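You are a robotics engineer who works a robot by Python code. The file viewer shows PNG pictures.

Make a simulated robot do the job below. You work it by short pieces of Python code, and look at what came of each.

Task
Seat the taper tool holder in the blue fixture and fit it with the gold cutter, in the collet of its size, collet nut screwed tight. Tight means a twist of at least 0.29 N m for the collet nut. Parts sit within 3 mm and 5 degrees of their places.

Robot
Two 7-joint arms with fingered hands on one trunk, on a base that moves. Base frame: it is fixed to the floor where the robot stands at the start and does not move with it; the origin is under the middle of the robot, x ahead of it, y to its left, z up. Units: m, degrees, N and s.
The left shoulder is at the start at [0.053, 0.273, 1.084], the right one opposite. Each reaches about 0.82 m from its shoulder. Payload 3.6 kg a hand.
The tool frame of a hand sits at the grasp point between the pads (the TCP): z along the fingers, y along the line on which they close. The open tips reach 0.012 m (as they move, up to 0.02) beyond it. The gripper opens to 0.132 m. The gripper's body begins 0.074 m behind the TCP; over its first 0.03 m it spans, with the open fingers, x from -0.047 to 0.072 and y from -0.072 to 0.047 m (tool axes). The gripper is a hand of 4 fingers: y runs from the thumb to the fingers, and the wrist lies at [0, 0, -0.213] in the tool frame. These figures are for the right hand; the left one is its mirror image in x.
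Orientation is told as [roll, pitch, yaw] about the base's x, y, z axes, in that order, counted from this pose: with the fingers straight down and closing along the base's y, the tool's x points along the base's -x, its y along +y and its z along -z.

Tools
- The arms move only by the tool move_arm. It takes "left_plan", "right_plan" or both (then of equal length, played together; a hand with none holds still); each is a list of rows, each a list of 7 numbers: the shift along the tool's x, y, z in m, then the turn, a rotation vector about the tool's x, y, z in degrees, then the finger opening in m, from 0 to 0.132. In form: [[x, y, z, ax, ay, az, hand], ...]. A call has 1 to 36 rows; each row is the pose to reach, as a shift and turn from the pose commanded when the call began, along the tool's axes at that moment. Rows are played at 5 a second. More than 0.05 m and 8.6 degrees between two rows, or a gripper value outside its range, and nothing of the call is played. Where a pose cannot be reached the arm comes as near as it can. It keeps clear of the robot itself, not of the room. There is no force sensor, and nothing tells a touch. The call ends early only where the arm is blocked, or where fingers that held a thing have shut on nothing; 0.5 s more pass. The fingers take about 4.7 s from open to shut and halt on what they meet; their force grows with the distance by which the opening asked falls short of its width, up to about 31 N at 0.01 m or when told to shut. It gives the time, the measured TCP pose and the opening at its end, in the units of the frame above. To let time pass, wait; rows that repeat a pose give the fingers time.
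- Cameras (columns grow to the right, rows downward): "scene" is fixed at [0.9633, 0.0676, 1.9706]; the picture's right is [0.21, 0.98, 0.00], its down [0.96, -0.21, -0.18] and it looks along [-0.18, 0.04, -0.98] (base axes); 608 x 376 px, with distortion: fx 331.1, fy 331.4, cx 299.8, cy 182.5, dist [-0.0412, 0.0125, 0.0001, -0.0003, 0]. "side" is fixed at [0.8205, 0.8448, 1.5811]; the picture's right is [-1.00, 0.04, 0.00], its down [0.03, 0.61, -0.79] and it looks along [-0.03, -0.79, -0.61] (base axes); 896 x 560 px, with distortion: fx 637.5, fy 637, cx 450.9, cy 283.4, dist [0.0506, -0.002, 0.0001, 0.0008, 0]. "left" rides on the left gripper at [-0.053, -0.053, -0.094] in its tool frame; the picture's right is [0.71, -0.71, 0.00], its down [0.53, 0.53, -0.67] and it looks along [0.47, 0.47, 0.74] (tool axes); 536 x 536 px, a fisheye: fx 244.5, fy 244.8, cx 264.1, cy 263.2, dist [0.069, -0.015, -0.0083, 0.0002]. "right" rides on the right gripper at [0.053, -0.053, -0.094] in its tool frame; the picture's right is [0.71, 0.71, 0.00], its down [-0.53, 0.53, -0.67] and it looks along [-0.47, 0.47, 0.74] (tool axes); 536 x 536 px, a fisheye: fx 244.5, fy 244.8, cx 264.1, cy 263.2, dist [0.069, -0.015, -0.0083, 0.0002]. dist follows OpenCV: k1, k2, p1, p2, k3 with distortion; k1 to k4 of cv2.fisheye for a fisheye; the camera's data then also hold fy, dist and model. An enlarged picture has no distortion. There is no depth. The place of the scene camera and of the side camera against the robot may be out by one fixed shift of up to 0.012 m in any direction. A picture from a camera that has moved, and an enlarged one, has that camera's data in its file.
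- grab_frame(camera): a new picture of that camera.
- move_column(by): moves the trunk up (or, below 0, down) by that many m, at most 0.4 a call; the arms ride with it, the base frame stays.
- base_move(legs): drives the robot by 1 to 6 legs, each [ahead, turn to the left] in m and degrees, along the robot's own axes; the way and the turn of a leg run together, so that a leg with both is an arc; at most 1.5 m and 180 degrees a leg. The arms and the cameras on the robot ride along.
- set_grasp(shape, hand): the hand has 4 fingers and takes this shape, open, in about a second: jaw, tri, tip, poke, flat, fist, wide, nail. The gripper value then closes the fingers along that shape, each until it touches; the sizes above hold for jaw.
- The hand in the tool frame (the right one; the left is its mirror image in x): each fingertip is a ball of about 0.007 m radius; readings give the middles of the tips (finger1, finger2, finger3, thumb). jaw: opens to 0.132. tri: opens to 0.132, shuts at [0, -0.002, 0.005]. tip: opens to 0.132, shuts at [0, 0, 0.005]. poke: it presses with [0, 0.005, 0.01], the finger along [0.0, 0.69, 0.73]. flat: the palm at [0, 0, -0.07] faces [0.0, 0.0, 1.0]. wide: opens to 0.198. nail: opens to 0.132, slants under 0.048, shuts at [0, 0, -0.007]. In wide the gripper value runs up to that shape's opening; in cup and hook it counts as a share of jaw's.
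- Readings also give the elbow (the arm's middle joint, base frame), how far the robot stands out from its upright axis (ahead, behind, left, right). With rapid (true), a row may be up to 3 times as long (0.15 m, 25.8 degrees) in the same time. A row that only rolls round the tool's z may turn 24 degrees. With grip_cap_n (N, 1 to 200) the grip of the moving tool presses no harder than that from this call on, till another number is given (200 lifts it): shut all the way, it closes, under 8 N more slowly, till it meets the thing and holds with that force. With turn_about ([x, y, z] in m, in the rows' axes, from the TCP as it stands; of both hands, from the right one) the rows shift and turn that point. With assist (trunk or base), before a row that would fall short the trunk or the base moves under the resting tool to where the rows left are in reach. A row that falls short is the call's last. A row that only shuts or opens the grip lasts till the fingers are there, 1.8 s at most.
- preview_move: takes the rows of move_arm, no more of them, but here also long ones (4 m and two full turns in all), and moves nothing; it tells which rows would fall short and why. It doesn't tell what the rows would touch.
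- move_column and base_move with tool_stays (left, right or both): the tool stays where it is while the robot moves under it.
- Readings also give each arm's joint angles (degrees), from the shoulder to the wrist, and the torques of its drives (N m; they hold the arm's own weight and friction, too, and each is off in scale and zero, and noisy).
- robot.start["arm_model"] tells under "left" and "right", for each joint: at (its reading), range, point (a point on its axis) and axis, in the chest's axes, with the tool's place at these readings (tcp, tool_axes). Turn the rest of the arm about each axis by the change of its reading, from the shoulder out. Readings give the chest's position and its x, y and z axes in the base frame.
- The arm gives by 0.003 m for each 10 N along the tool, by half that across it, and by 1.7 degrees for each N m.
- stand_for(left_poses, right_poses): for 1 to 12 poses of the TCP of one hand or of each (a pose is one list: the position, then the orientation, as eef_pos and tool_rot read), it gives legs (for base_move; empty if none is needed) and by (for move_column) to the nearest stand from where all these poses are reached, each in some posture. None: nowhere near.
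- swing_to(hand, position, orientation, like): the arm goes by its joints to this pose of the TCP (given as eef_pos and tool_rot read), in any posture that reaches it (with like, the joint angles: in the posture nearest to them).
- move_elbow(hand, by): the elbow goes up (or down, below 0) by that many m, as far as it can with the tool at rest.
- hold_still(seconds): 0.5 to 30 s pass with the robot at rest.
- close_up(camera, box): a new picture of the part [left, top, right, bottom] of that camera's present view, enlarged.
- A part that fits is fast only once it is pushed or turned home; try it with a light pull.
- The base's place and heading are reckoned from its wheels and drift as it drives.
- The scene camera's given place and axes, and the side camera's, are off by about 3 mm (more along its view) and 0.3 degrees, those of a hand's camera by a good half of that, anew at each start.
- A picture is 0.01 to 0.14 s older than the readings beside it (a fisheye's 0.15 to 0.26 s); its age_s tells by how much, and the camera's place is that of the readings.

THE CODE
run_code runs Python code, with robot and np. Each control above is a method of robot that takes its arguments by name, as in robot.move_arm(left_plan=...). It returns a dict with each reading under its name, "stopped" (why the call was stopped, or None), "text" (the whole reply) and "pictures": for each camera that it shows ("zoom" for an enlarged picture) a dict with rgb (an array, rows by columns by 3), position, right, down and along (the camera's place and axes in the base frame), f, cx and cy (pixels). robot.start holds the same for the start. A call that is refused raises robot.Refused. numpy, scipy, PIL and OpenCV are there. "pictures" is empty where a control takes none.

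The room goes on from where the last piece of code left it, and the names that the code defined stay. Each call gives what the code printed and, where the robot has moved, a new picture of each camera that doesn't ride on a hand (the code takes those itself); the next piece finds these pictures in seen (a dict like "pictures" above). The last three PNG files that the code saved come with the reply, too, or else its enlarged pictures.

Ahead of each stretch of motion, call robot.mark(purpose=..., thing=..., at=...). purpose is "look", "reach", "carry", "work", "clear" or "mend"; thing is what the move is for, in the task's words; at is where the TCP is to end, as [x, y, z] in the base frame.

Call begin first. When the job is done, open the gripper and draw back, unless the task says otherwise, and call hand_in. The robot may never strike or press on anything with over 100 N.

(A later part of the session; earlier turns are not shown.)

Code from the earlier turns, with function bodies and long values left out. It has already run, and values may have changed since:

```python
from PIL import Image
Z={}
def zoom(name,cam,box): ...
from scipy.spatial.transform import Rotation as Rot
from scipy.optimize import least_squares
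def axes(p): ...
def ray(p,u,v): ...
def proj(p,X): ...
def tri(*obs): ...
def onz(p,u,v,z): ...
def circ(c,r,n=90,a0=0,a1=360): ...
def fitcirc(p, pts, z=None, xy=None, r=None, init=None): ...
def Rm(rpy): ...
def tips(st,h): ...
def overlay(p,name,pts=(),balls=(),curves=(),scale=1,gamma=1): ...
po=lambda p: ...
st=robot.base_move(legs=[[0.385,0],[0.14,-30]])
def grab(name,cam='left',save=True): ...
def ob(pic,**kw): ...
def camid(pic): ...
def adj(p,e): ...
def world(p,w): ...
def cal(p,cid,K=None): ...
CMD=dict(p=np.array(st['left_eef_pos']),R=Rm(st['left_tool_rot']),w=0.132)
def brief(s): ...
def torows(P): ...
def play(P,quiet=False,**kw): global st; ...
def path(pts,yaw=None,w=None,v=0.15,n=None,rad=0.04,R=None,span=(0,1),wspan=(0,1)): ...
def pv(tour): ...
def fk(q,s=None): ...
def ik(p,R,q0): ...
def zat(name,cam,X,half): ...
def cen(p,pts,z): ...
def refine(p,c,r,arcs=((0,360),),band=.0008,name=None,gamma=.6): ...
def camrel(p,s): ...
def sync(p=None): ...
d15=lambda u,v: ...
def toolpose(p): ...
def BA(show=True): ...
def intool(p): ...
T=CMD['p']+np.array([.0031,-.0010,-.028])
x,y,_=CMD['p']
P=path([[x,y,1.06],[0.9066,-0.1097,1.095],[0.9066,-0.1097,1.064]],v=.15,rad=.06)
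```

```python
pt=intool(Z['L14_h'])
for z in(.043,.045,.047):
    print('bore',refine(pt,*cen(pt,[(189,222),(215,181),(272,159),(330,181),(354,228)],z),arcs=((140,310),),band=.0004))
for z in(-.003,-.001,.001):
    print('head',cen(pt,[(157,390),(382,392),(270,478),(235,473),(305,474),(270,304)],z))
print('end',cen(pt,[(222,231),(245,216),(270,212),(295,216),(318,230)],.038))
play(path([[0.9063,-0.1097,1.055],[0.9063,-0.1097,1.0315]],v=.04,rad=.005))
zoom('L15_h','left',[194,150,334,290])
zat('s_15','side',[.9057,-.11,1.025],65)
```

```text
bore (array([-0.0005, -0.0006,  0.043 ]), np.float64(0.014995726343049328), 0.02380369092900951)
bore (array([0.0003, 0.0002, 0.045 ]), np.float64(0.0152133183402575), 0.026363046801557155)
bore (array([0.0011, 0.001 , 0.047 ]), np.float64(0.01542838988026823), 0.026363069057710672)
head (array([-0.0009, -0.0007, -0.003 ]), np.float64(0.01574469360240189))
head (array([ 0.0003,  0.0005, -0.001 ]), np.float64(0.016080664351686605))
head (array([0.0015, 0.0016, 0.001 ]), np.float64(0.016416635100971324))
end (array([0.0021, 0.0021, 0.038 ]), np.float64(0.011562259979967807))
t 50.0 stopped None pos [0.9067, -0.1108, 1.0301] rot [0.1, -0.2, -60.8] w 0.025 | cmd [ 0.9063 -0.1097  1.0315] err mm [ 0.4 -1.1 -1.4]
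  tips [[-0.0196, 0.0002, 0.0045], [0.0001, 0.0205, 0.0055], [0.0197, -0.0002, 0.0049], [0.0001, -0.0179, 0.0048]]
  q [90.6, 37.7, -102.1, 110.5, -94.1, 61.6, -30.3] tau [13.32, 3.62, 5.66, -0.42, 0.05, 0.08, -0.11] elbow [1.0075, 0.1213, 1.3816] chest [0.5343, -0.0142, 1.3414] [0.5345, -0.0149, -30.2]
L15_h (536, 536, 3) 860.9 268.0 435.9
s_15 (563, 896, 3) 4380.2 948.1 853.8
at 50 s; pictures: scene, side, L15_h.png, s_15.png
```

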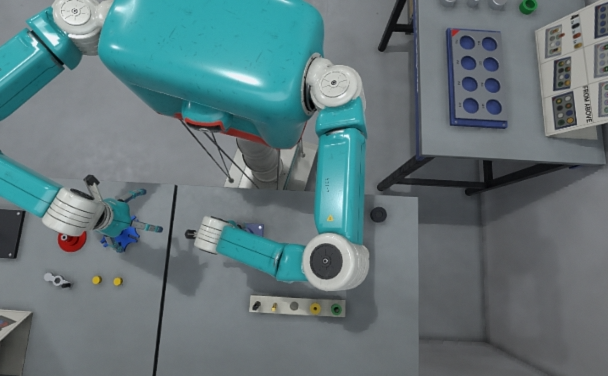

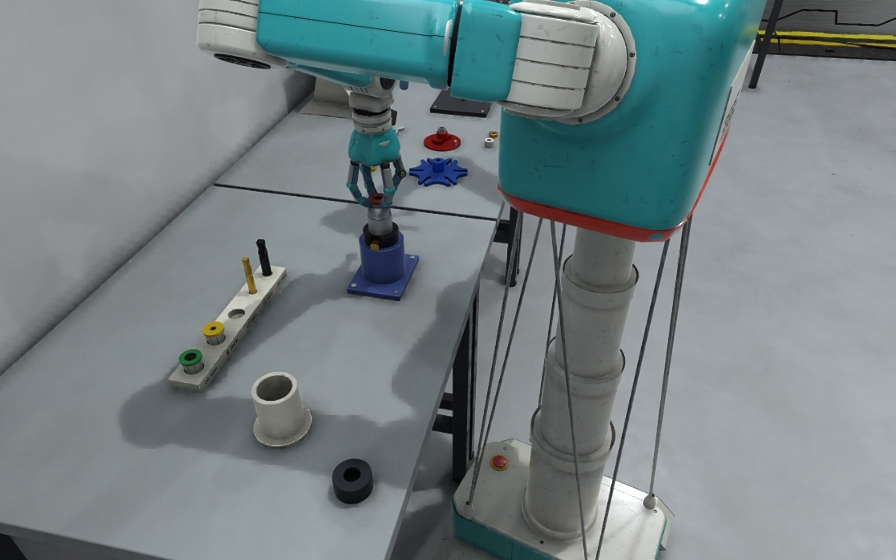

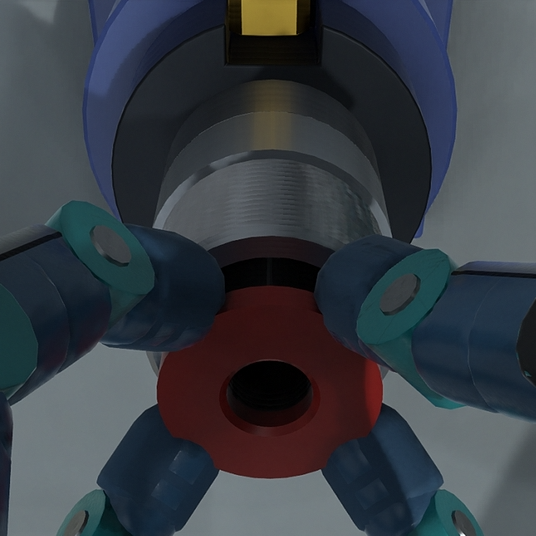

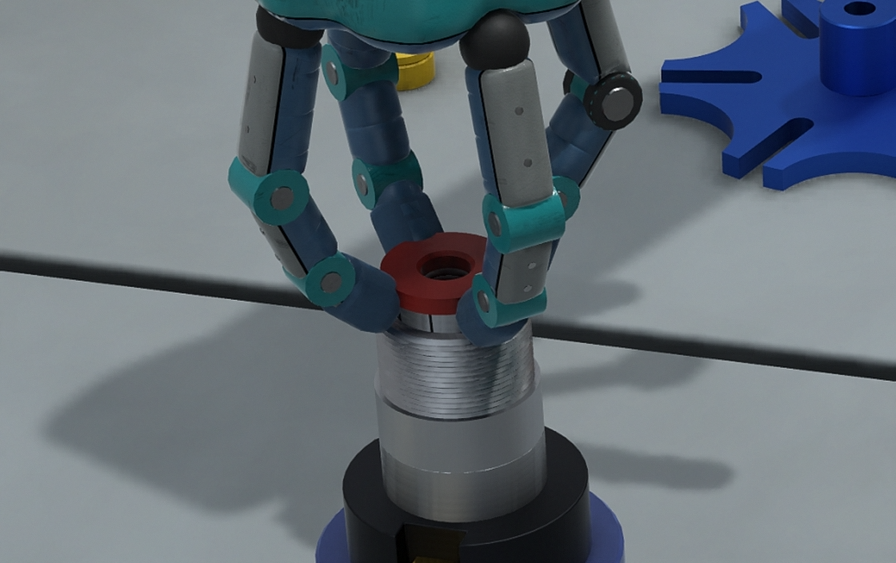

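```python
robot.mark(purpose='clear',thing='12 mm collet (red)',at=[0.906,-0.11,1.05])
Rh=CMD['R'];x,y,_=CMD['p']
play([(np.array([x,y,1.0315]),Rh,0.044)]*2+[(np.array([x,y,z]),Rh,0.044) for z in (1.038,1.048)])
zoom('L16_h','left',[194,150,334,290])
zat('s_16','side',[.9057,-.11,1.025],65)
```

```text
t 52.1 stopped None pos [0.9062, -0.1111, 1.0485] rot [0.1, -0.1, -61.0] w 0.0425 | cmd [ 0.9063 -0.1097  1.048 ] err mm [-0.1 -1.4  0.5]
  tips [[-0.0291, -0.0003, 0.0049], [0.0002, 0.0303, 0.0059], [0.0291, 0.0, 0.005], [-0.0004, -0.028, 0.0065]]
  q [92.2, 38.9, -100.8, 111.9, -92.2, 62.8, -30.5] tau [13.68, 3.82, 5.54, -0.39, 0.03, 0.07, -0.11] elbow [1.0066, 0.1277, 1.3959] chest [0.5342, -0.0141, 1.3414] [0.5345, -0.0149, -30.2]
L16_h (536, 536, 3) 860.9 268.0 435.9
s_16 (563, 896, 3) 4380.2 948.1 853.8
at 52 s; pictures: scene, side, L16_h.png, s_16.png
```

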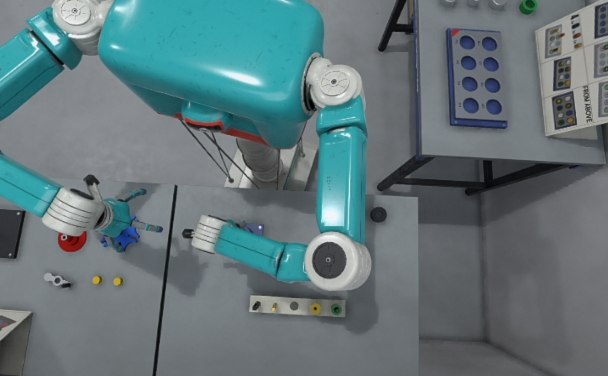

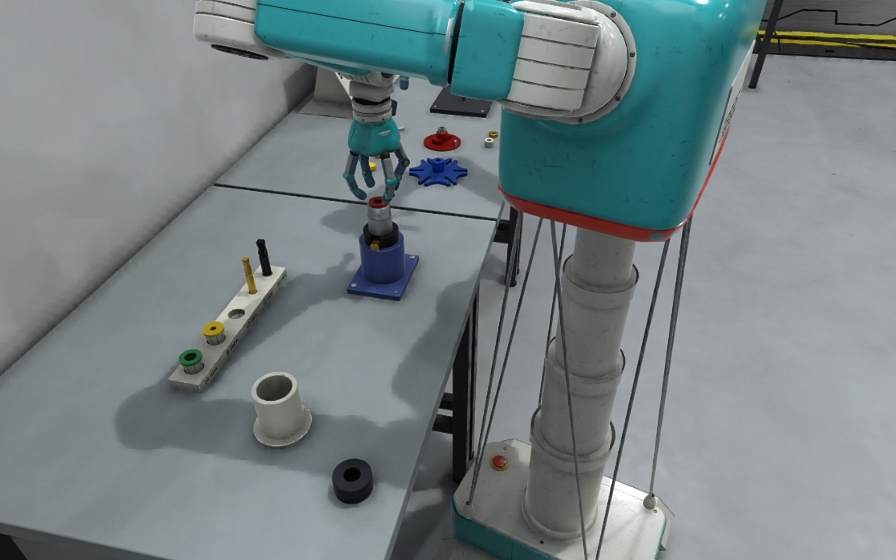

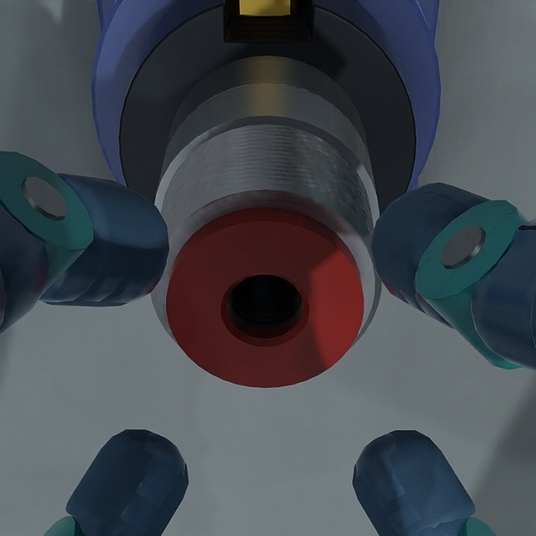

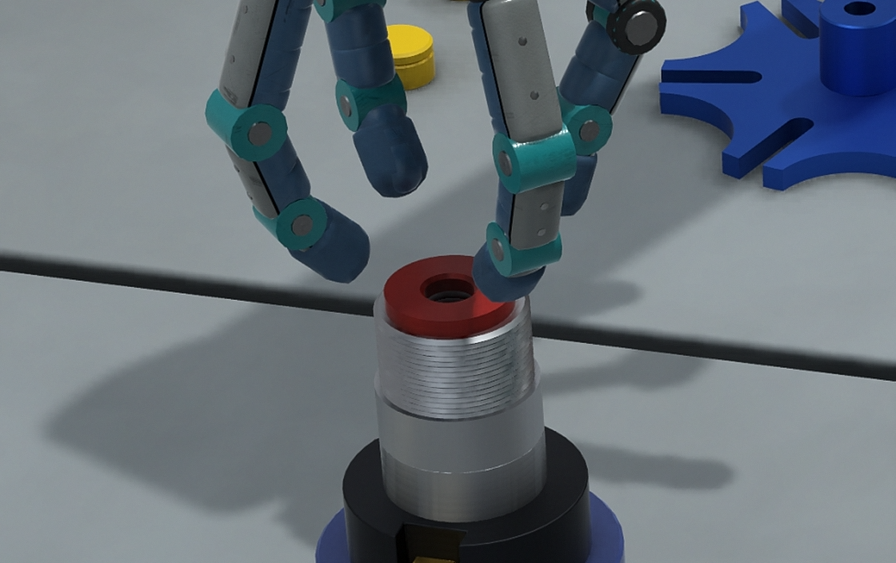

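```python
st16=st
robot.mark(purpose='reach',thing='gold cutter',at=[1.1318,-0.0495,0.921])
P=path([[1.0,-0.085,1.055],[1.1322,-0.0495,1.04],[1.1322,-0.0495,0.945]],yaw=-61,w=0.032,v=.16,rad=.05)
print(len(P),robot.preview_move(left_plan=torows(P))['text'].split('\n')[0])
play(P)
zoom('L17_h','left',[164,110,364,310])
zat('s_17','side',[1.131,-.05,.925],70)
```

```text
13 every row is in reach
t 55.6 stopped None pos [1.1337, -0.0488, 0.9443] rot [0.1, -0.1, -60.9] w 0.0322 | cmd [ 1.1322 -0.0495  0.945 ] err mm [ 1.5  0.7 -0.7]
  tips [[-0.0226, 0.0, 0.0044], [-0.0001, 0.023, 0.0046], [0.0225, -0.0003, 0.005], [-0.0004, -0.0224, 0.0048]]
  q [75.0, 41.5, -100.4, 66.7, -82.5, 57.9, -82.2] tau [15.75, 5.24, 4.71, -0.35, 0.05, -0.04, -0.08] elbow [1.0106, 0.1701, 1.3087] chest [0.5349, -0.0144, 1.3407] [0.5345, -0.0149, -30.2]
L17_h (536, 536, 3) 552.8 268.3 417.0
s_17 (563, 896, 3) 4133.7 1755.7 358.4
at 56 s; pictures: scene, side, L17_h.png, s_17.png
```

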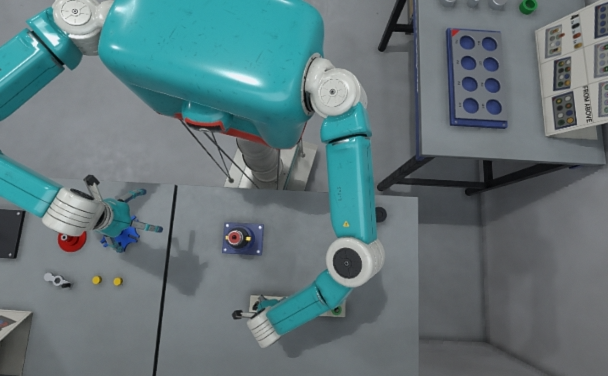

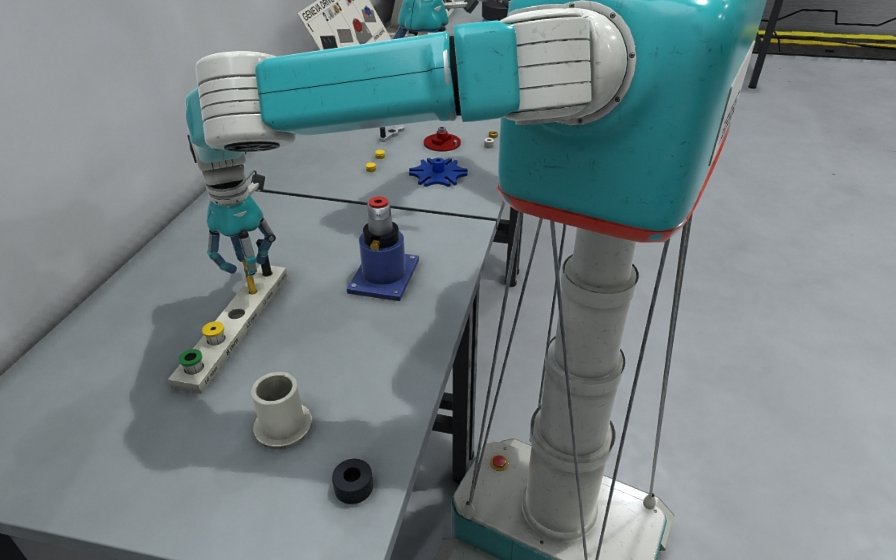

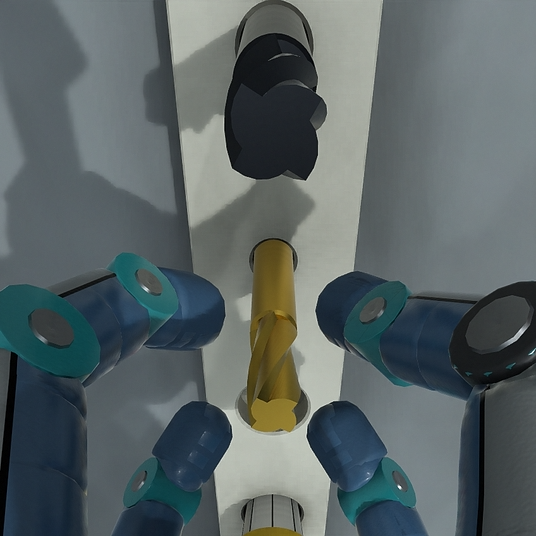

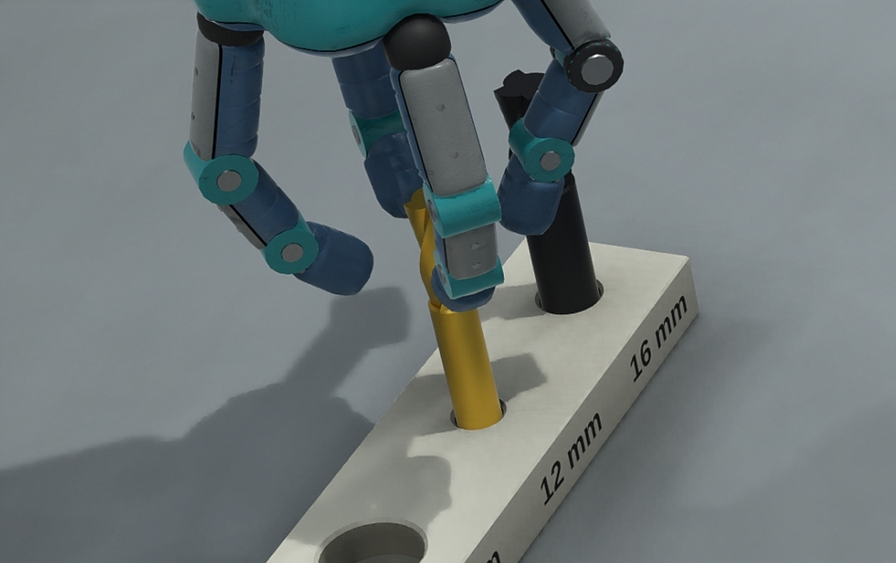

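```python
pt=intool(Z['L17_h']);print(toolpose(Z['L17_h'])[0],fk(st['left_joint angles'])[0])
for z in(-.010,-.008,-.006): print('top',onz(pt,274,415.5,z))
for z in(.061,.063,.065): print('hole',cen(pt,[(248.5,260),(298,260),(273,237),(255,245),(291,245)],z))
zat('t_17','scene',[.9057,-.11,1.02],20)
zat('s_17b','side',[.9057,-.11,1.01],45)
```

```text
[ 1.1318 -0.0494  0.9438] [ 1.1327 -0.049   0.946 ]
top [ 0.0001 -0.0011 -0.01  ]
top [ 0.0014  0.0001 -0.008 ]
top [ 0.0027  0.0014 -0.006 ]
hole (array([ 0.0003, -0.0012,  0.061 ]), np.float64(0.007542283095981061))
hole (array([ 0.001 , -0.0005,  0.063 ]), np.float64(0.007637920538898848))
hole (array([0.0017, 0.0002, 0.065 ]), np.float64(0.00773355798181664))
t_17 (378, 608, 3) 4966.8 1293.8 -637.9
s_17b (563, 896, 3) 6359.3 1174.1 1033.3
at 56 s; pictures: t_17.png, s_17b.png
```

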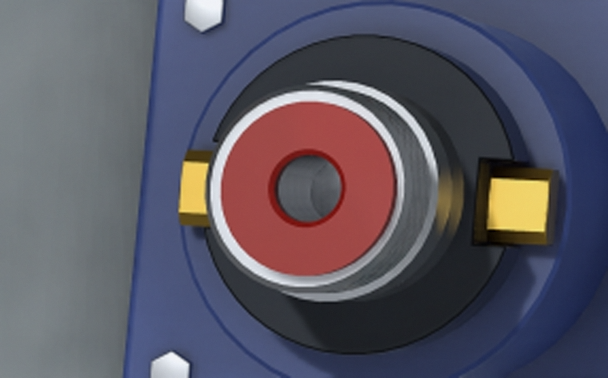

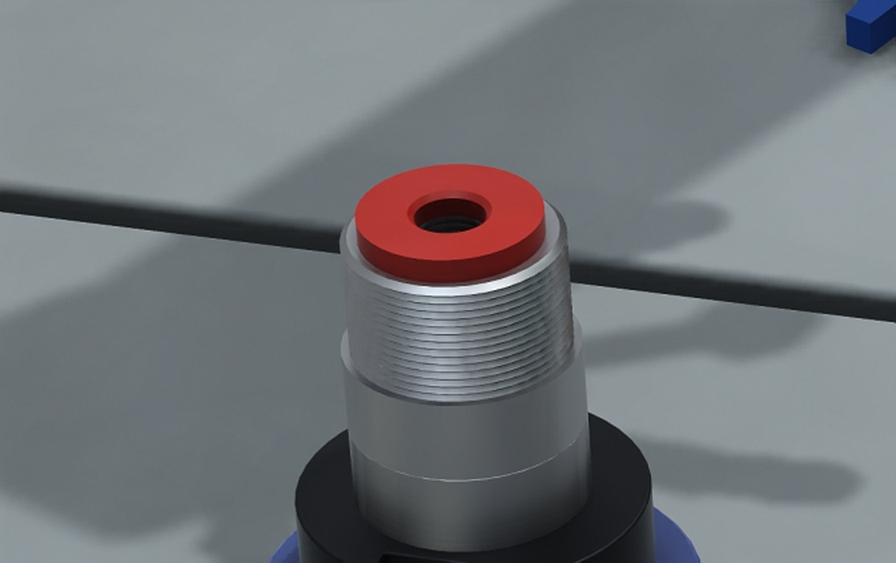

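```python
T=np.array([1.1313,-0.0490,0.9228])
P=path([T+[0,0,.012],T],w=0.024,n=3,rad=.01)
P+=[(P[-1][0],P[-1][1],0.0)]*3
play(P,grip_cap_n=16)
zoom('L18_h','left',[164,130,364,330])
zat('s_18','side',[1.131,-.05,.925],70)
```

```text
t 58.3 stopped None pos [1.1311, -0.0494, 0.9221] rot [0.2, -0.1, -60.9] w 0.0081 | cmd [ 1.1313 -0.049   0.9228] err mm [-0.2 -0.4 -0.7]
  tips [[-0.0098, 0.0003, 0.005], [-0.0002, 0.0098, 0.0046], [0.0097, -0.0009, 0.0043], [-0.0009, -0.0087, 0.0048]]
  q [72.7, 39.4, -100.6, 63.7, -83.0, 56.3, -83.2] tau [15.86, 4.88, 5.02, -0.79, 0.09, 0.07, -0.07] elbow [1.0094, 0.1641, 1.2941] chest [0.5351, -0.0144, 1.3407] [0.5345, -0.0149, -30.2]
L18_h (536, 536, 3) 571.0 268.1 362.7
s_18 (563, 896, 3) 4133.7 1755.7 358.4
at 58 s; pictures: scene, side, L18_h.png, s_18.png
```

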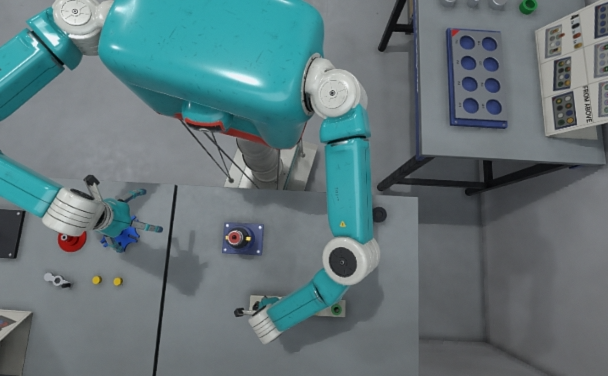

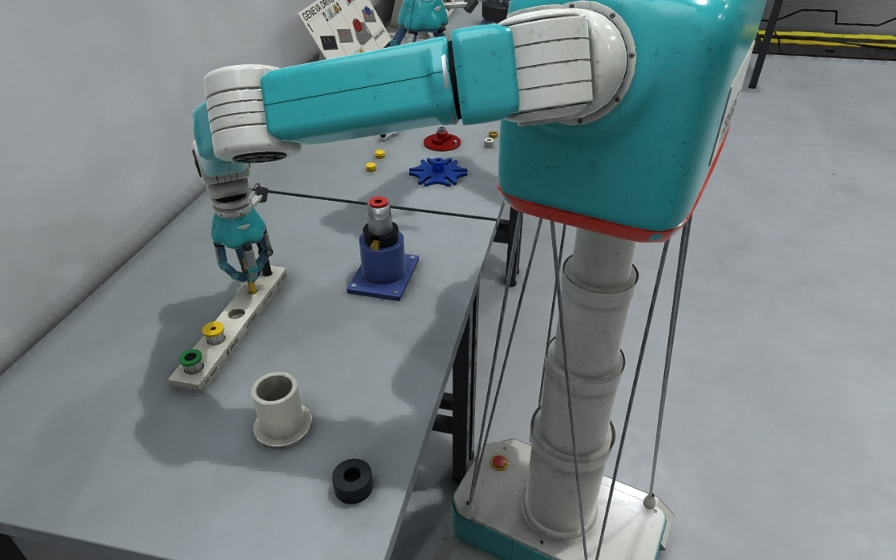

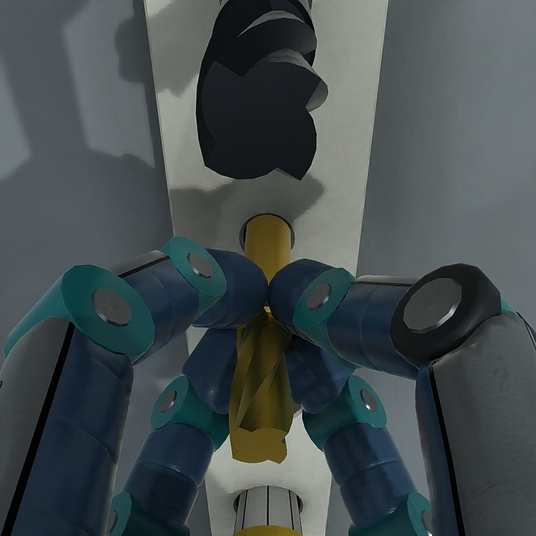

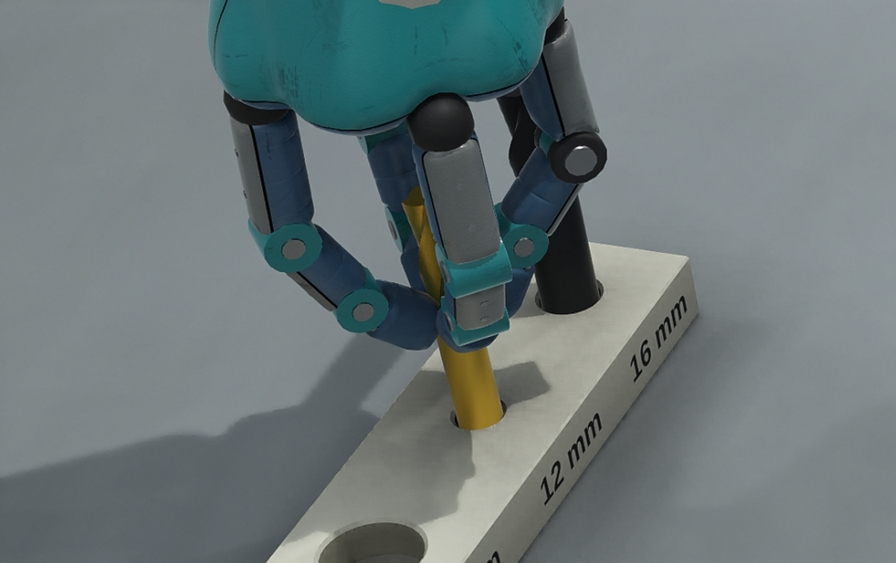

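```python
robot.mark(purpose='carry',thing='gold cutter',at=[0.9057,-0.110,1.043])
x,y,_=CMD['p']
play(path([[x,y,0.965]],v=.05))
zoom('L19_h','left',[164,130,364,330])
zat('s_19','side',[1.131,-.05,.945],70)
```

```text
t 59.8 stopped None pos [1.1311, -0.0495, 0.9654] rot [0.1, -0.1, -60.9] w 0.0081 | cmd [ 1.1313 -0.049   0.965 ] err mm [-0.2 -0.5  0.4]
  tips [[-0.0098, 0.0003, 0.005], [-0.0002, 0.0098, 0.0046], [0.0097, -0.0009, 0.0043], [-0.0009, -0.0087, 0.0048]]
  q [76.8, 43.7, -99.9, 70.2, -82.6, 59.4, -80.7] tau [15.84, 4.7, 5.21, -0.91, 0.13, 0.11, -0.02] elbow [1.0177, 0.1786, 1.3219] chest [0.535, -0.0143, 1.3407] [0.5345, -0.0149, -30.2]
L19_h (536, 536, 3) 571.0 268.1 362.7
s_19 (563, 896, 3) 4084.7 1752.7 418.3
at 60 s; pictures: scene, side, L19_h.png, s_19.png
```

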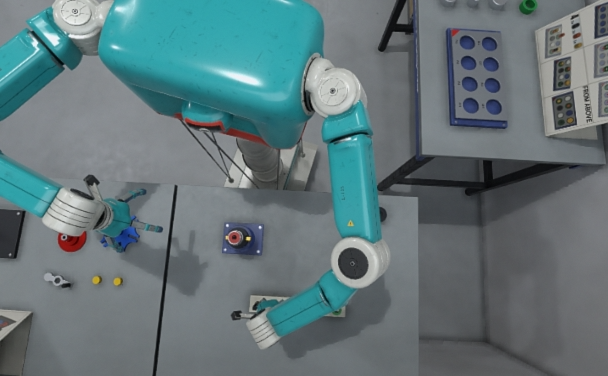

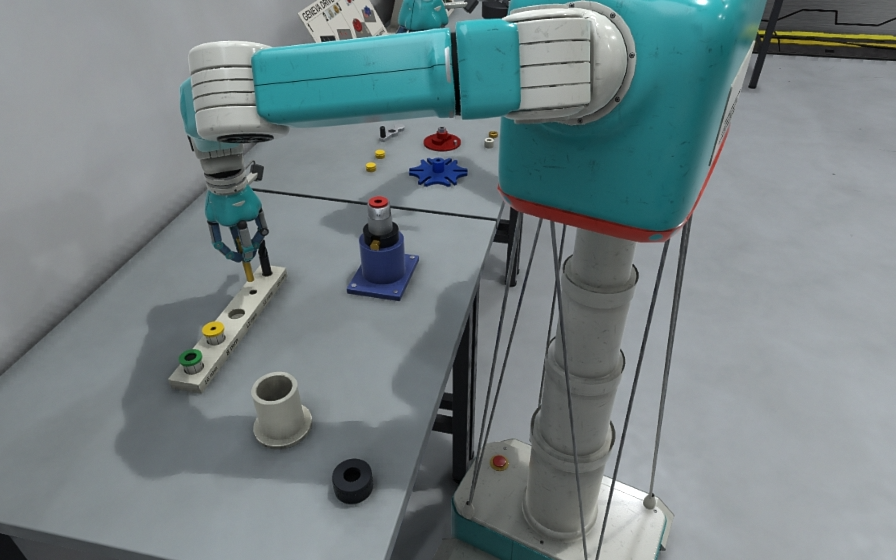

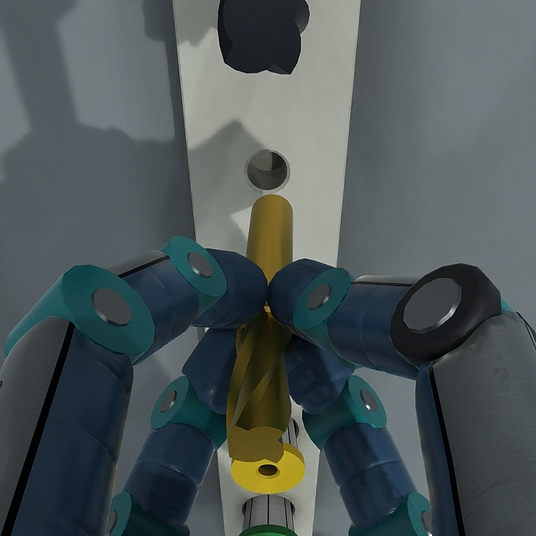

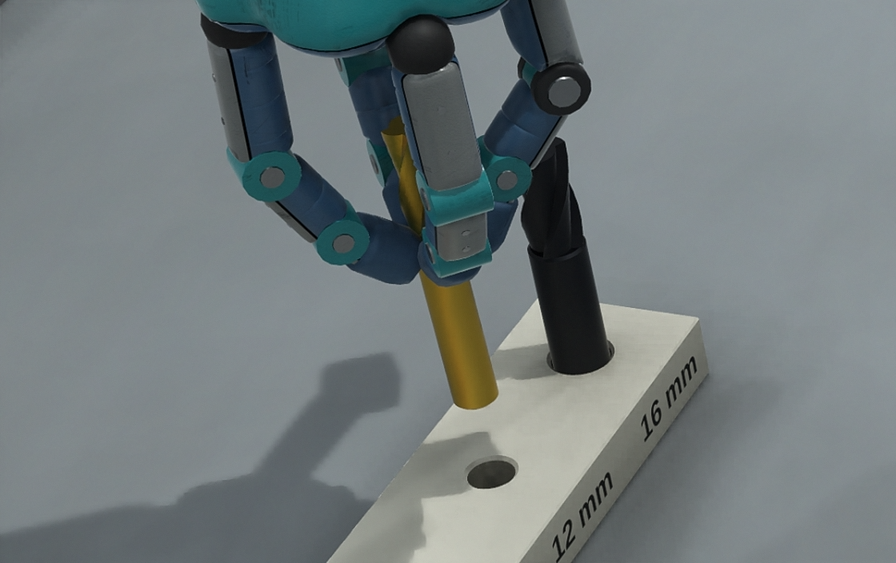

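```python
zoom('L19_a','left',[229,170,299,240]);zoom('L19_b','left',[224,265,294,335]);zat('s_19b','side',[1.131,-.05,.95],48)
for n in('L19_a','L19_b'): overlay(Z[n],n,gamma=.7)
Image.fromarray(Z['s_19b']['rgb']).save('s_19b.png')
p=cal(Z['L19_h'],'left');q=cal(Z['s_19'],'side');t,R=toolpose(Z['L19_h'])
A,e=tri((p,255,445),(q,404,124));B,e2=tri((p,272.5,213),(q,475.5,394.5));print(A,e,B,e2,R.T@(A-t),R.T@(B-t),np.linalg.norm(A-B))
```

```text
L19_a (536, 536, 3) 1766.3 268.7 703.8
L19_b (536, 536, 3) 1817.7 307.3 -14.0
s_19b (563, 896, 3) 5998.6 2375.0 510.3
[ 1.1329 -0.05    0.996 ] [0.0006, 0.0006] [ 1.1303 -0.0488  0.9091] [0.0003, 0.0003] [-0.0016  0.0013 -0.0312] [ 0.0009 -0.0007  0.0558] 0.0870273351368823
at 60 s; pictures: L19_a.png, L19_b.png, s_19b.png
```

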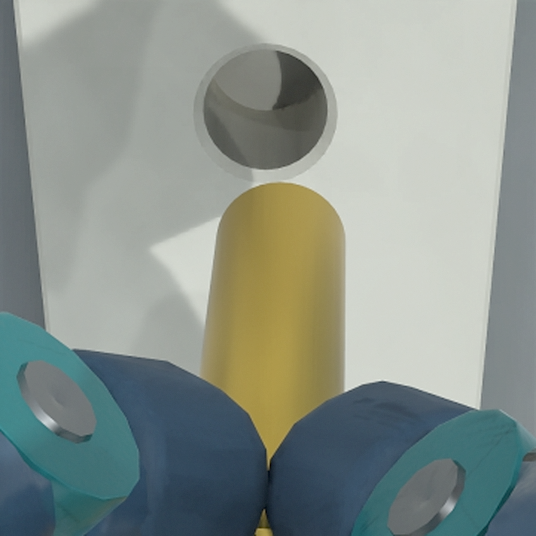

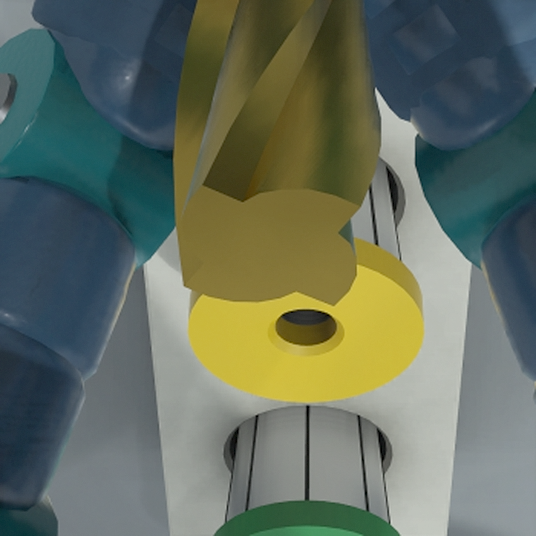

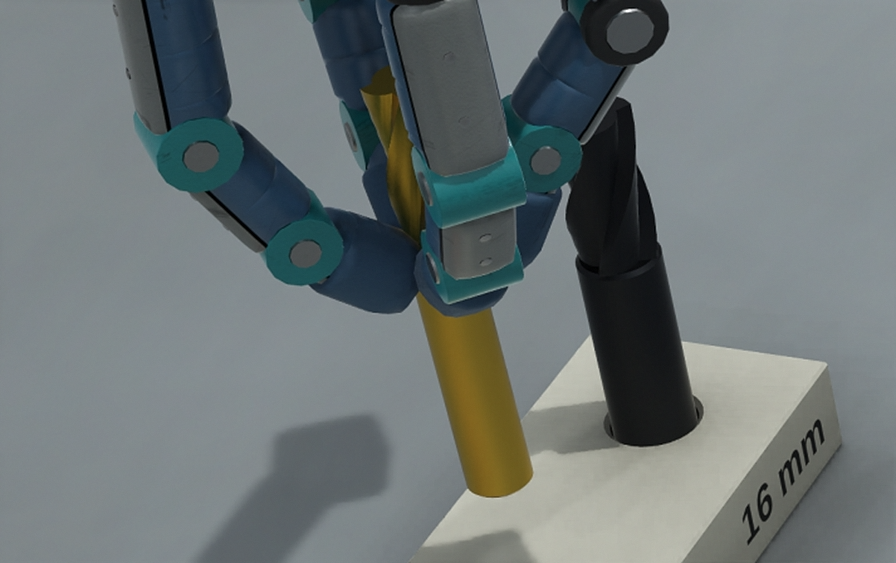

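```python
def align(a,b):
    a=a/np.linalg.norm(a);b=b/np.linalg.norm(b);v=np.cross(a,b);return Rot.from_rotvec(v/np.linalg.norm(v)*np.arctan2(np.linalg.norm(v),a@b)).as_matrix()
ax=np.array([.0024,-.0020,.087]);Bt=np.array([.0009,-.0007,.056])
Rc=Rm([0,0,-61]);Rc=align(Rc@ax,np.array([0,0,-1.]))@Rc
T=np.array([.9066,-.1099,1.030])-Rc@Bt;print(T)
x,y,_=CMD['p']
P=path([[x,y,1.08],T+[0,0,.028],T],R=Rc,v=.14,rad=.055,span=(.2,.85))
print(len(P),robot.preview_move(left_plan=torows(P))['text'].split('\n')[0])
play(P)
zoom('L20_h','left',[164,130,364,330])
zoom('L20_a','left',[219,150,309,240])
zat('s_20','side',[.9057,-.11,1.06],62)
```

```text
[ 0.9058 -0.1096  1.086 ]
16 every row is in reach
t 63.5 stopped None pos [0.9041, -0.1111, 1.0852] rot [1.1, -1.5, -61.0] w 0.0081 | cmd [ 0.9058 -0.1096  1.086 ] err mm [-1.6742 -1.479  -0.8048]
  tips [[-0.0098, 0.0003, 0.005], [-0.0002, 0.0098, 0.0046], [0.0097, -0.0009, 0.0043], [-0.0011, -0.0096, 0.0054]]
  q [97.1, 41.1, -99.4, 115.4, -89.4, 64.4, -29.0] tau [13.3, 4.14, 5.74, -0.62, 0.03, -0.02, -0.03] elbow [1.0037, 0.1311, 1.4238] chest [0.5349, -0.0144, 1.3405] [0.5345, -0.0149, -30.2]
L20_h (536, 536, 3) 571.0 268.1 362.7
L20_a (536, 536, 3) 1338.0 268.5 663.1
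s_20 (563, 896, 3) 4614.8 989.0 1014.4
at 63 s; pictures: scene, side, L20_h.png, L20_a.png, s_20.png
```

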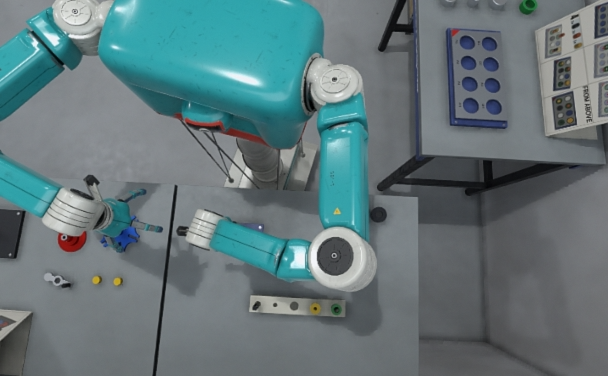

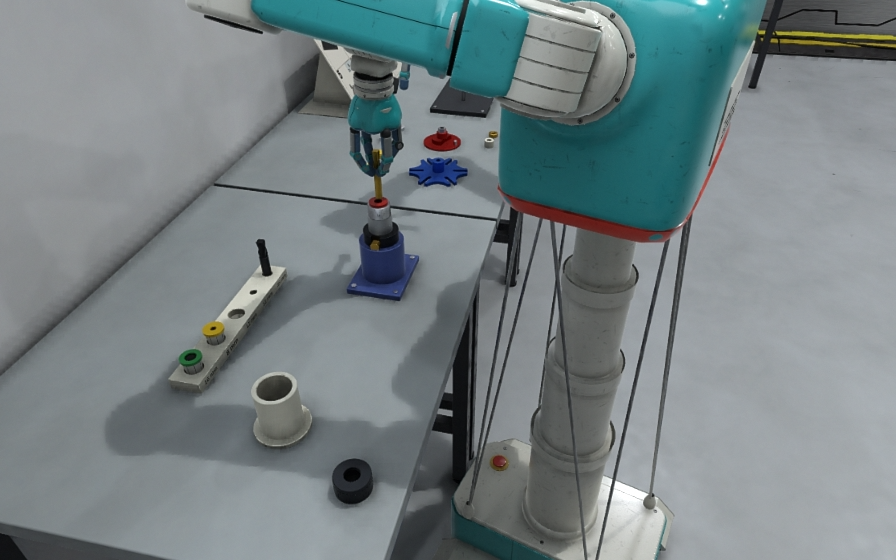

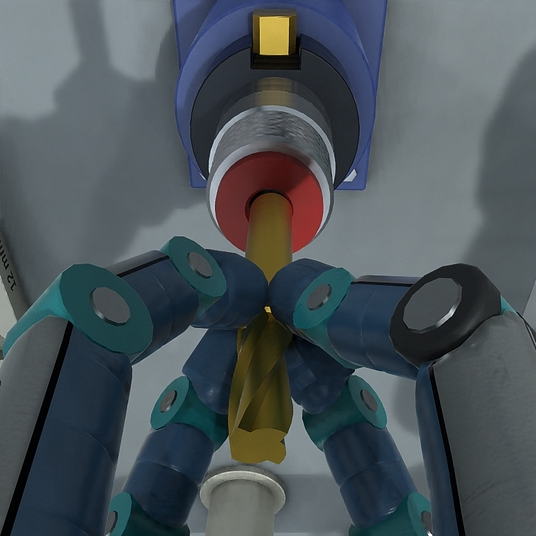

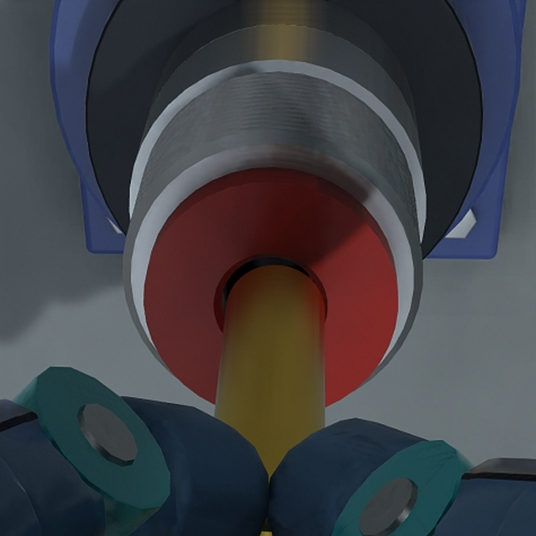

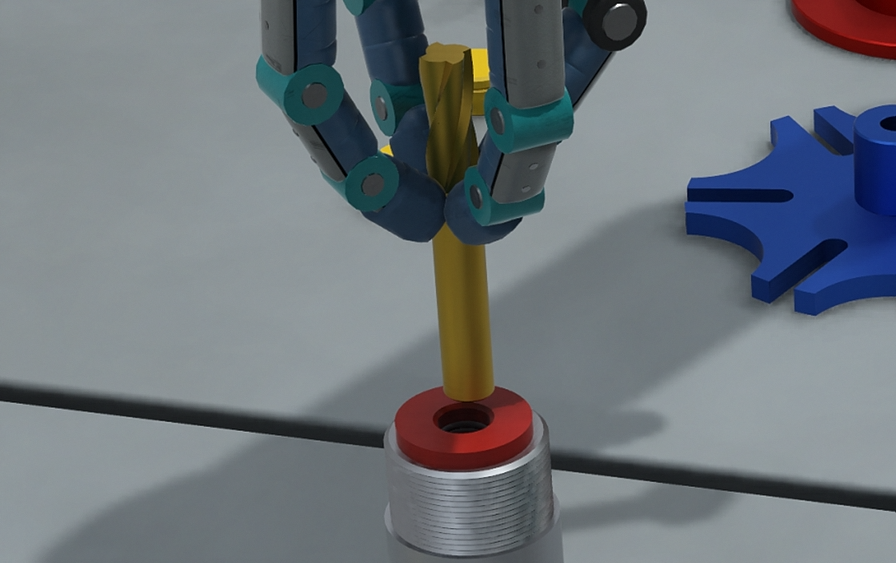

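```python
zat('s_20b','side',[.9057,-.11,1.028],25)
def circ2(obs,init,rfix=None):
    def res(x):
        r=rfix or x[3]
        return [1000*(np.linalg.norm(onz(p,u,v,x[2])[:2]-x[:2])-r) for p,pts in obs for u,v in pts]
    s=least_squares(res,init,x_scale=.001);return s.x,np.abs(s.fun).max()
p=cal(Z['L20_a'],'left');q=cal(Z['s_20'],'side')
hole=circ2([(p,[(214.5,302),(327.5,302),(271,248),(230,264),(312,264)]),(q,[(432,415),(494,413),(463,399.5),(463,430)])],[.9057,-.11,1.023,.0075]);print('hole',hole)
head=circ2([(p,[(144,300),(398,300),(272,175),(215,407),(326,406)]),(q,[(395,418),(532,412),(464,449),(420,391),(505,389)])],[.9057,-.11,1.023,.0165]);print('head',head)
end=circ2([(p,[(227.5,308),(324,310),(276,264.5),(242,276),(310,277)]),(q,[(444,388),(494,388),(469,401.5),(452,398),(486,397.5)])],[.9057,-.11,1.03,.006]);print('end',end)
top=tri((cal(Z['L20_h'],'left'),257.5,445.5),(q,445,54));print(top)
print((end[0]-hole[0])*1000,(top[0]-end[0][:3])*1000)
overlay(cal(Z['s_20b'],'side'),'o1',curves=[circ(x[0][:3],x[0][3],40) for x in(hole,head,end)])
overlay(p,'o2',curves=[circ(x[0][:3],x[0][3],40) for x in(hole,head,end)],scale=1.8,gamma=.7)
```

```text
s_20b (563, 896, 3) 10183.9 1610.8 1637.0
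hole (array([ 0.9062, -0.1106,  1.0249,  0.0072]), np.float64(0.13999221773460577))
head (array([ 0.9063, -0.1102,  1.0249,  0.0161]), np.float64(0.6574217656323146))
end (array([ 0.9046, -0.1124,  1.0308,  0.0059]), np.float64(0.36681316771716105))
(array([ 0.9045, -0.1118,  1.1172]), [0.0004, 0.0004])
[-1.5465 -1.771   5.9298 -1.3471] [-0.1757  0.57   86.3853]
at 63 s; pictures: s_20b.png, o1.png, o2.png
```

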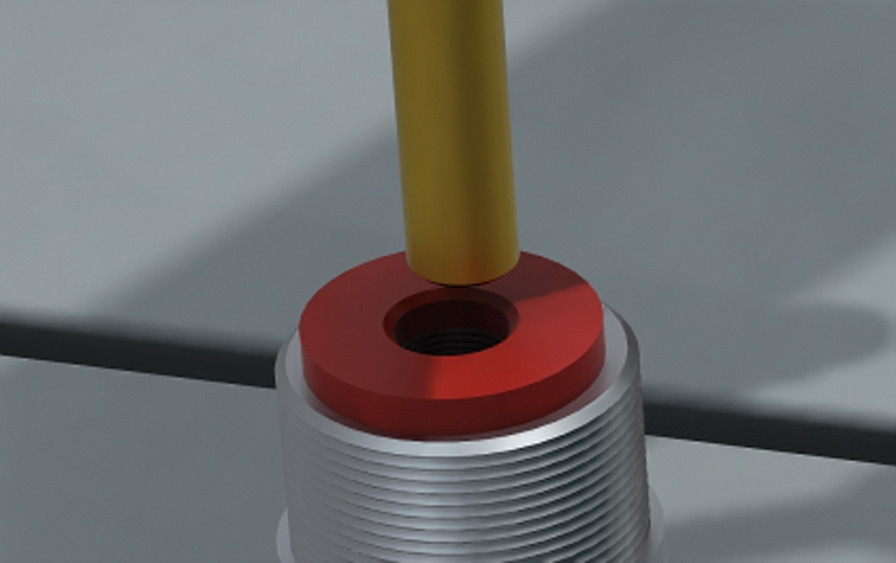

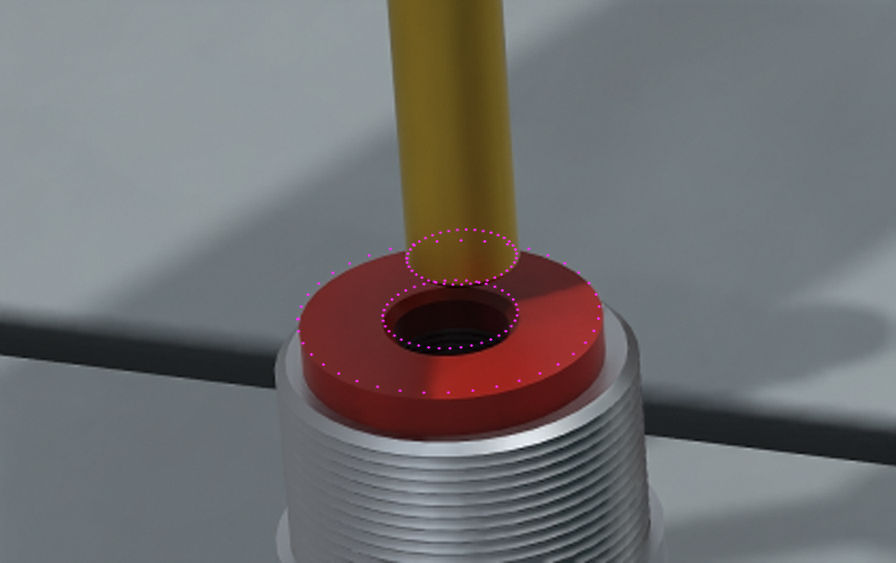

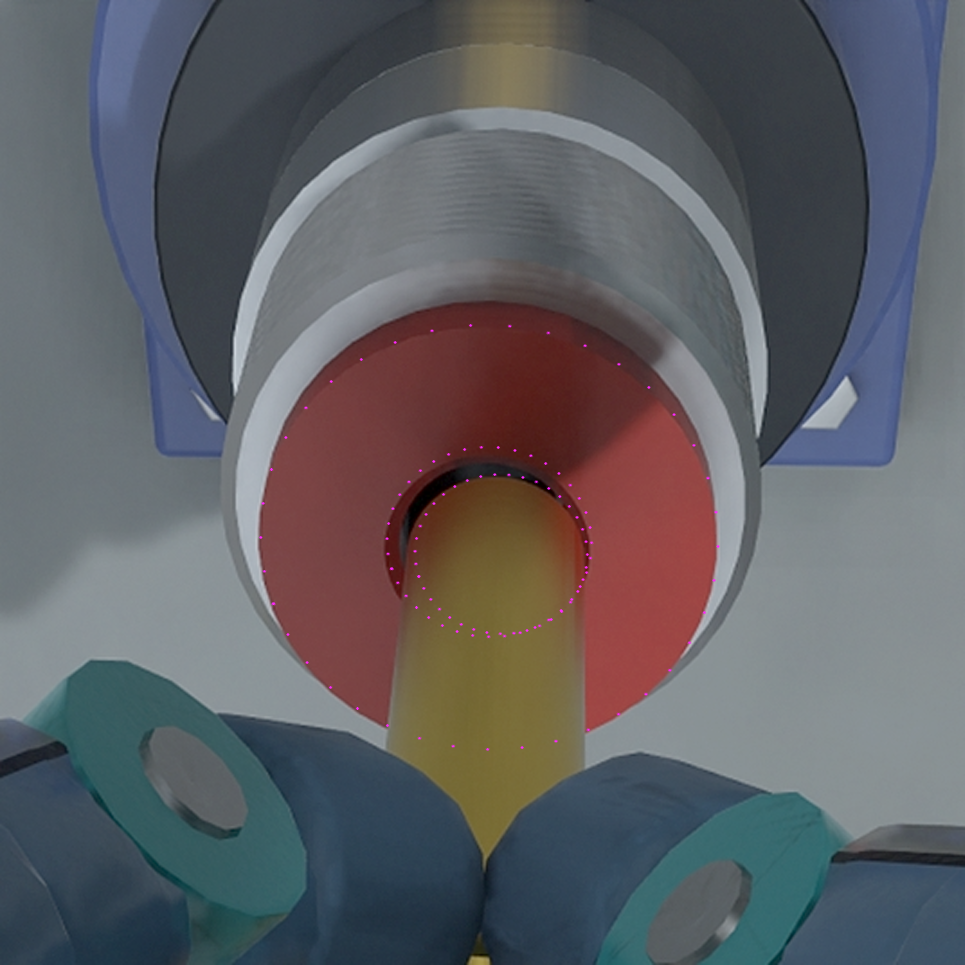

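```python
q=cal(Z['s_20b'],'side')
hole=circ2([(p,[(214.5,302),(327.5,302),(271,248),(230,264),(312,264)]),(q,[(384,325),(518,318),(453,287),(449,355)])],[.9057,-.11,1.023,.0075]);print('hole',hole)
end=circ2([(p,[(227.5,308),(324,310),(276,264.5),(242,277),(310,278)]),(q,[(406,260),(520,256),(461,286),(425,279),(500,278)])],[.9057,-.11,1.03,.006]);print('end',end)
d=hole[0][:3]-end[0][:3];print(d*1000)
T=CMD['p']+d+[0,0,.0025]
play(path([T],n=2))
zoom('L21_a','left',[219,150,309,240])
zat('s_21b','side',[.9057,-.11,1.028],25)
```

```text
hole (array([ 0.9062, -0.1103,  1.0241,  0.0072]), np.float64(0.14495432011945708))
end (array([ 0.9047, -0.1122,  1.0307,  0.0059]), np.float64(0.36829552507173374))
[ 1.5431  1.8577 -6.6054]
t 64.4 stopped None pos [0.9073, -0.1075, 1.081] rot [1.1, -1.5, -61.0] w 0.0081 | cmd [ 0.9073 -0.1078  1.0819] err mm [-0.0173  0.2633 -0.8994]
  tips [[-0.0098, 0.0003, 0.005], [-0.0002, 0.0098, 0.0046], [0.0097, -0.0009, 0.0043], [-0.0011, -0.0096, 0.0054]]
  q [96.6, 41.5, -99.8, 115.4, -89.9, 64.1, -29.4] tau [13.33, 3.25, 5.41, -0.74, 0.0, 0.01, -0.07] elbow [1.0041, 0.1351, 1.4213] chest [0.5349, -0.0144, 1.3405] [0.5345, -0.0149, -30.2]
L21_a (536, 536, 3) 1338.0 268.5 663.1
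s_21b (563, 896, 3) 10183.9 1610.8 1637.0
at 64 s; pictures: scene, side, L21_a.png, s_21b.png
```

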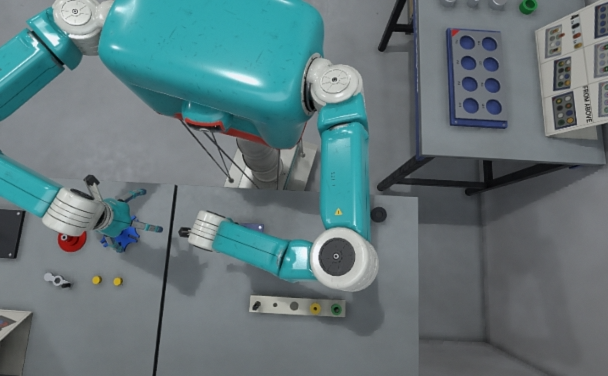

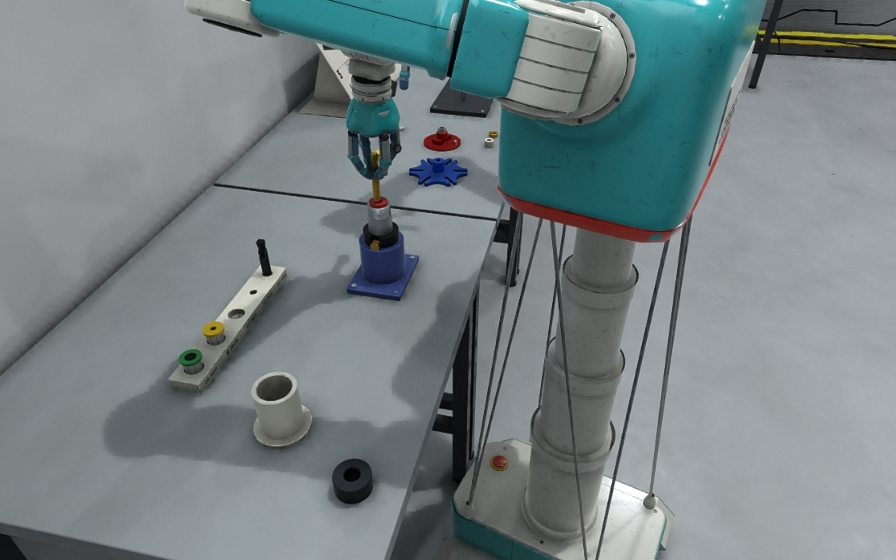

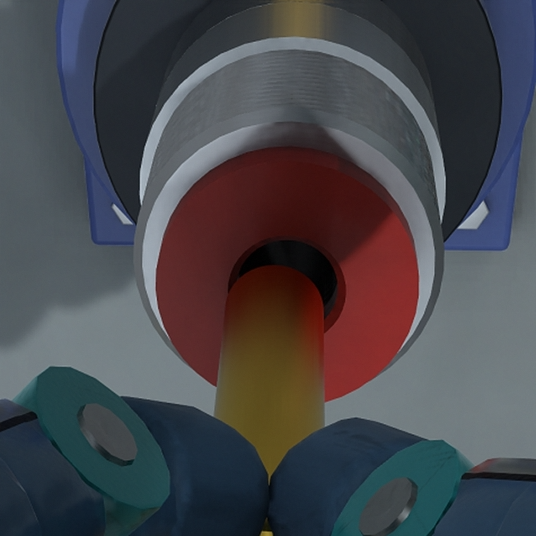

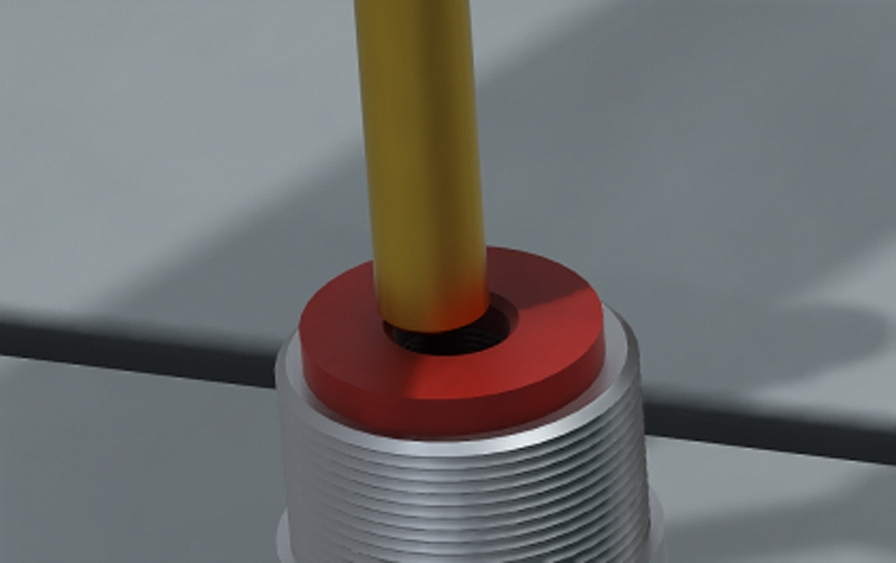

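```python
p=cal(Z['L21_a'],'left');q=cal(Z['s_21b'],'side')
HS=[(384,325),(518,318),(453,287),(449,355)];EL=[(227.5,308),(324,310),(276,264.5),(242,277),(310,278)]
hole=circ2([(p,[(229.5,285),(346,287),(288,230),(246,246),(330,247)]),(q,HS)],[.9057,-.11,1.023,.0075]);print('hole',hole)
end=circ2([(p,EL),(q,np.array([(406,260),(520,256),(461,286),(425,279),(500,278)])+[-30,46])],[.9057,-.11,1.03,.006]);print('end',end)
d=hole[0][:3]-end[0][:3];print(d*1000)
T=CMD['p']+d*[1,1,0]+[0,0,-.0008]
play(path([T],n=2))
zoom('L22_a','left',[219,150,309,240])
zat('s_22b','side',[.9057,-.11,1.028],25)
```

```text
hole (array([ 0.907 , -0.1111,  1.0237,  0.0071]), np.float64(0.8810590370103167))
end (array([ 0.9085, -0.1097,  1.0266,  0.0059]), np.float64(0.9457366907453524))
[-1.5774 -1.3449 -2.8592]
t 65.3 stopped None pos [0.9053, -0.1083, 1.0816] rot [1.1, -1.5, -61.0] w 0.0079 | cmd [ 0.9057 -0.1091  1.0811] err mm [-0.4399  0.8082  0.5006]
  tips [[-0.0098, 0.0003, 0.005], [-0.0002, 0.0098, 0.0046], [0.0084, -0.0001, 0.0046], [-0.0011, -0.0096, 0.0054]]
  q [96.6, 41.3, -99.8, 115.5, -90.1, 64.0, -29.0] tau [13.37, 3.49, 5.57, -0.05, 0.01, 0.01, -0.1] elbow [1.0045, 0.1339, 1.4195] chest [0.5349, -0.0144, 1.3405] [0.5345, -0.0149, -30.2]
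L22_a (536, 536, 3) 1338.0 268.5 663.1
s_22b (563, 896, 3) 10183.9 1610.8 1637.0
at 65 s; pictures: scene, side, L22_a.png, s_22b.png
```

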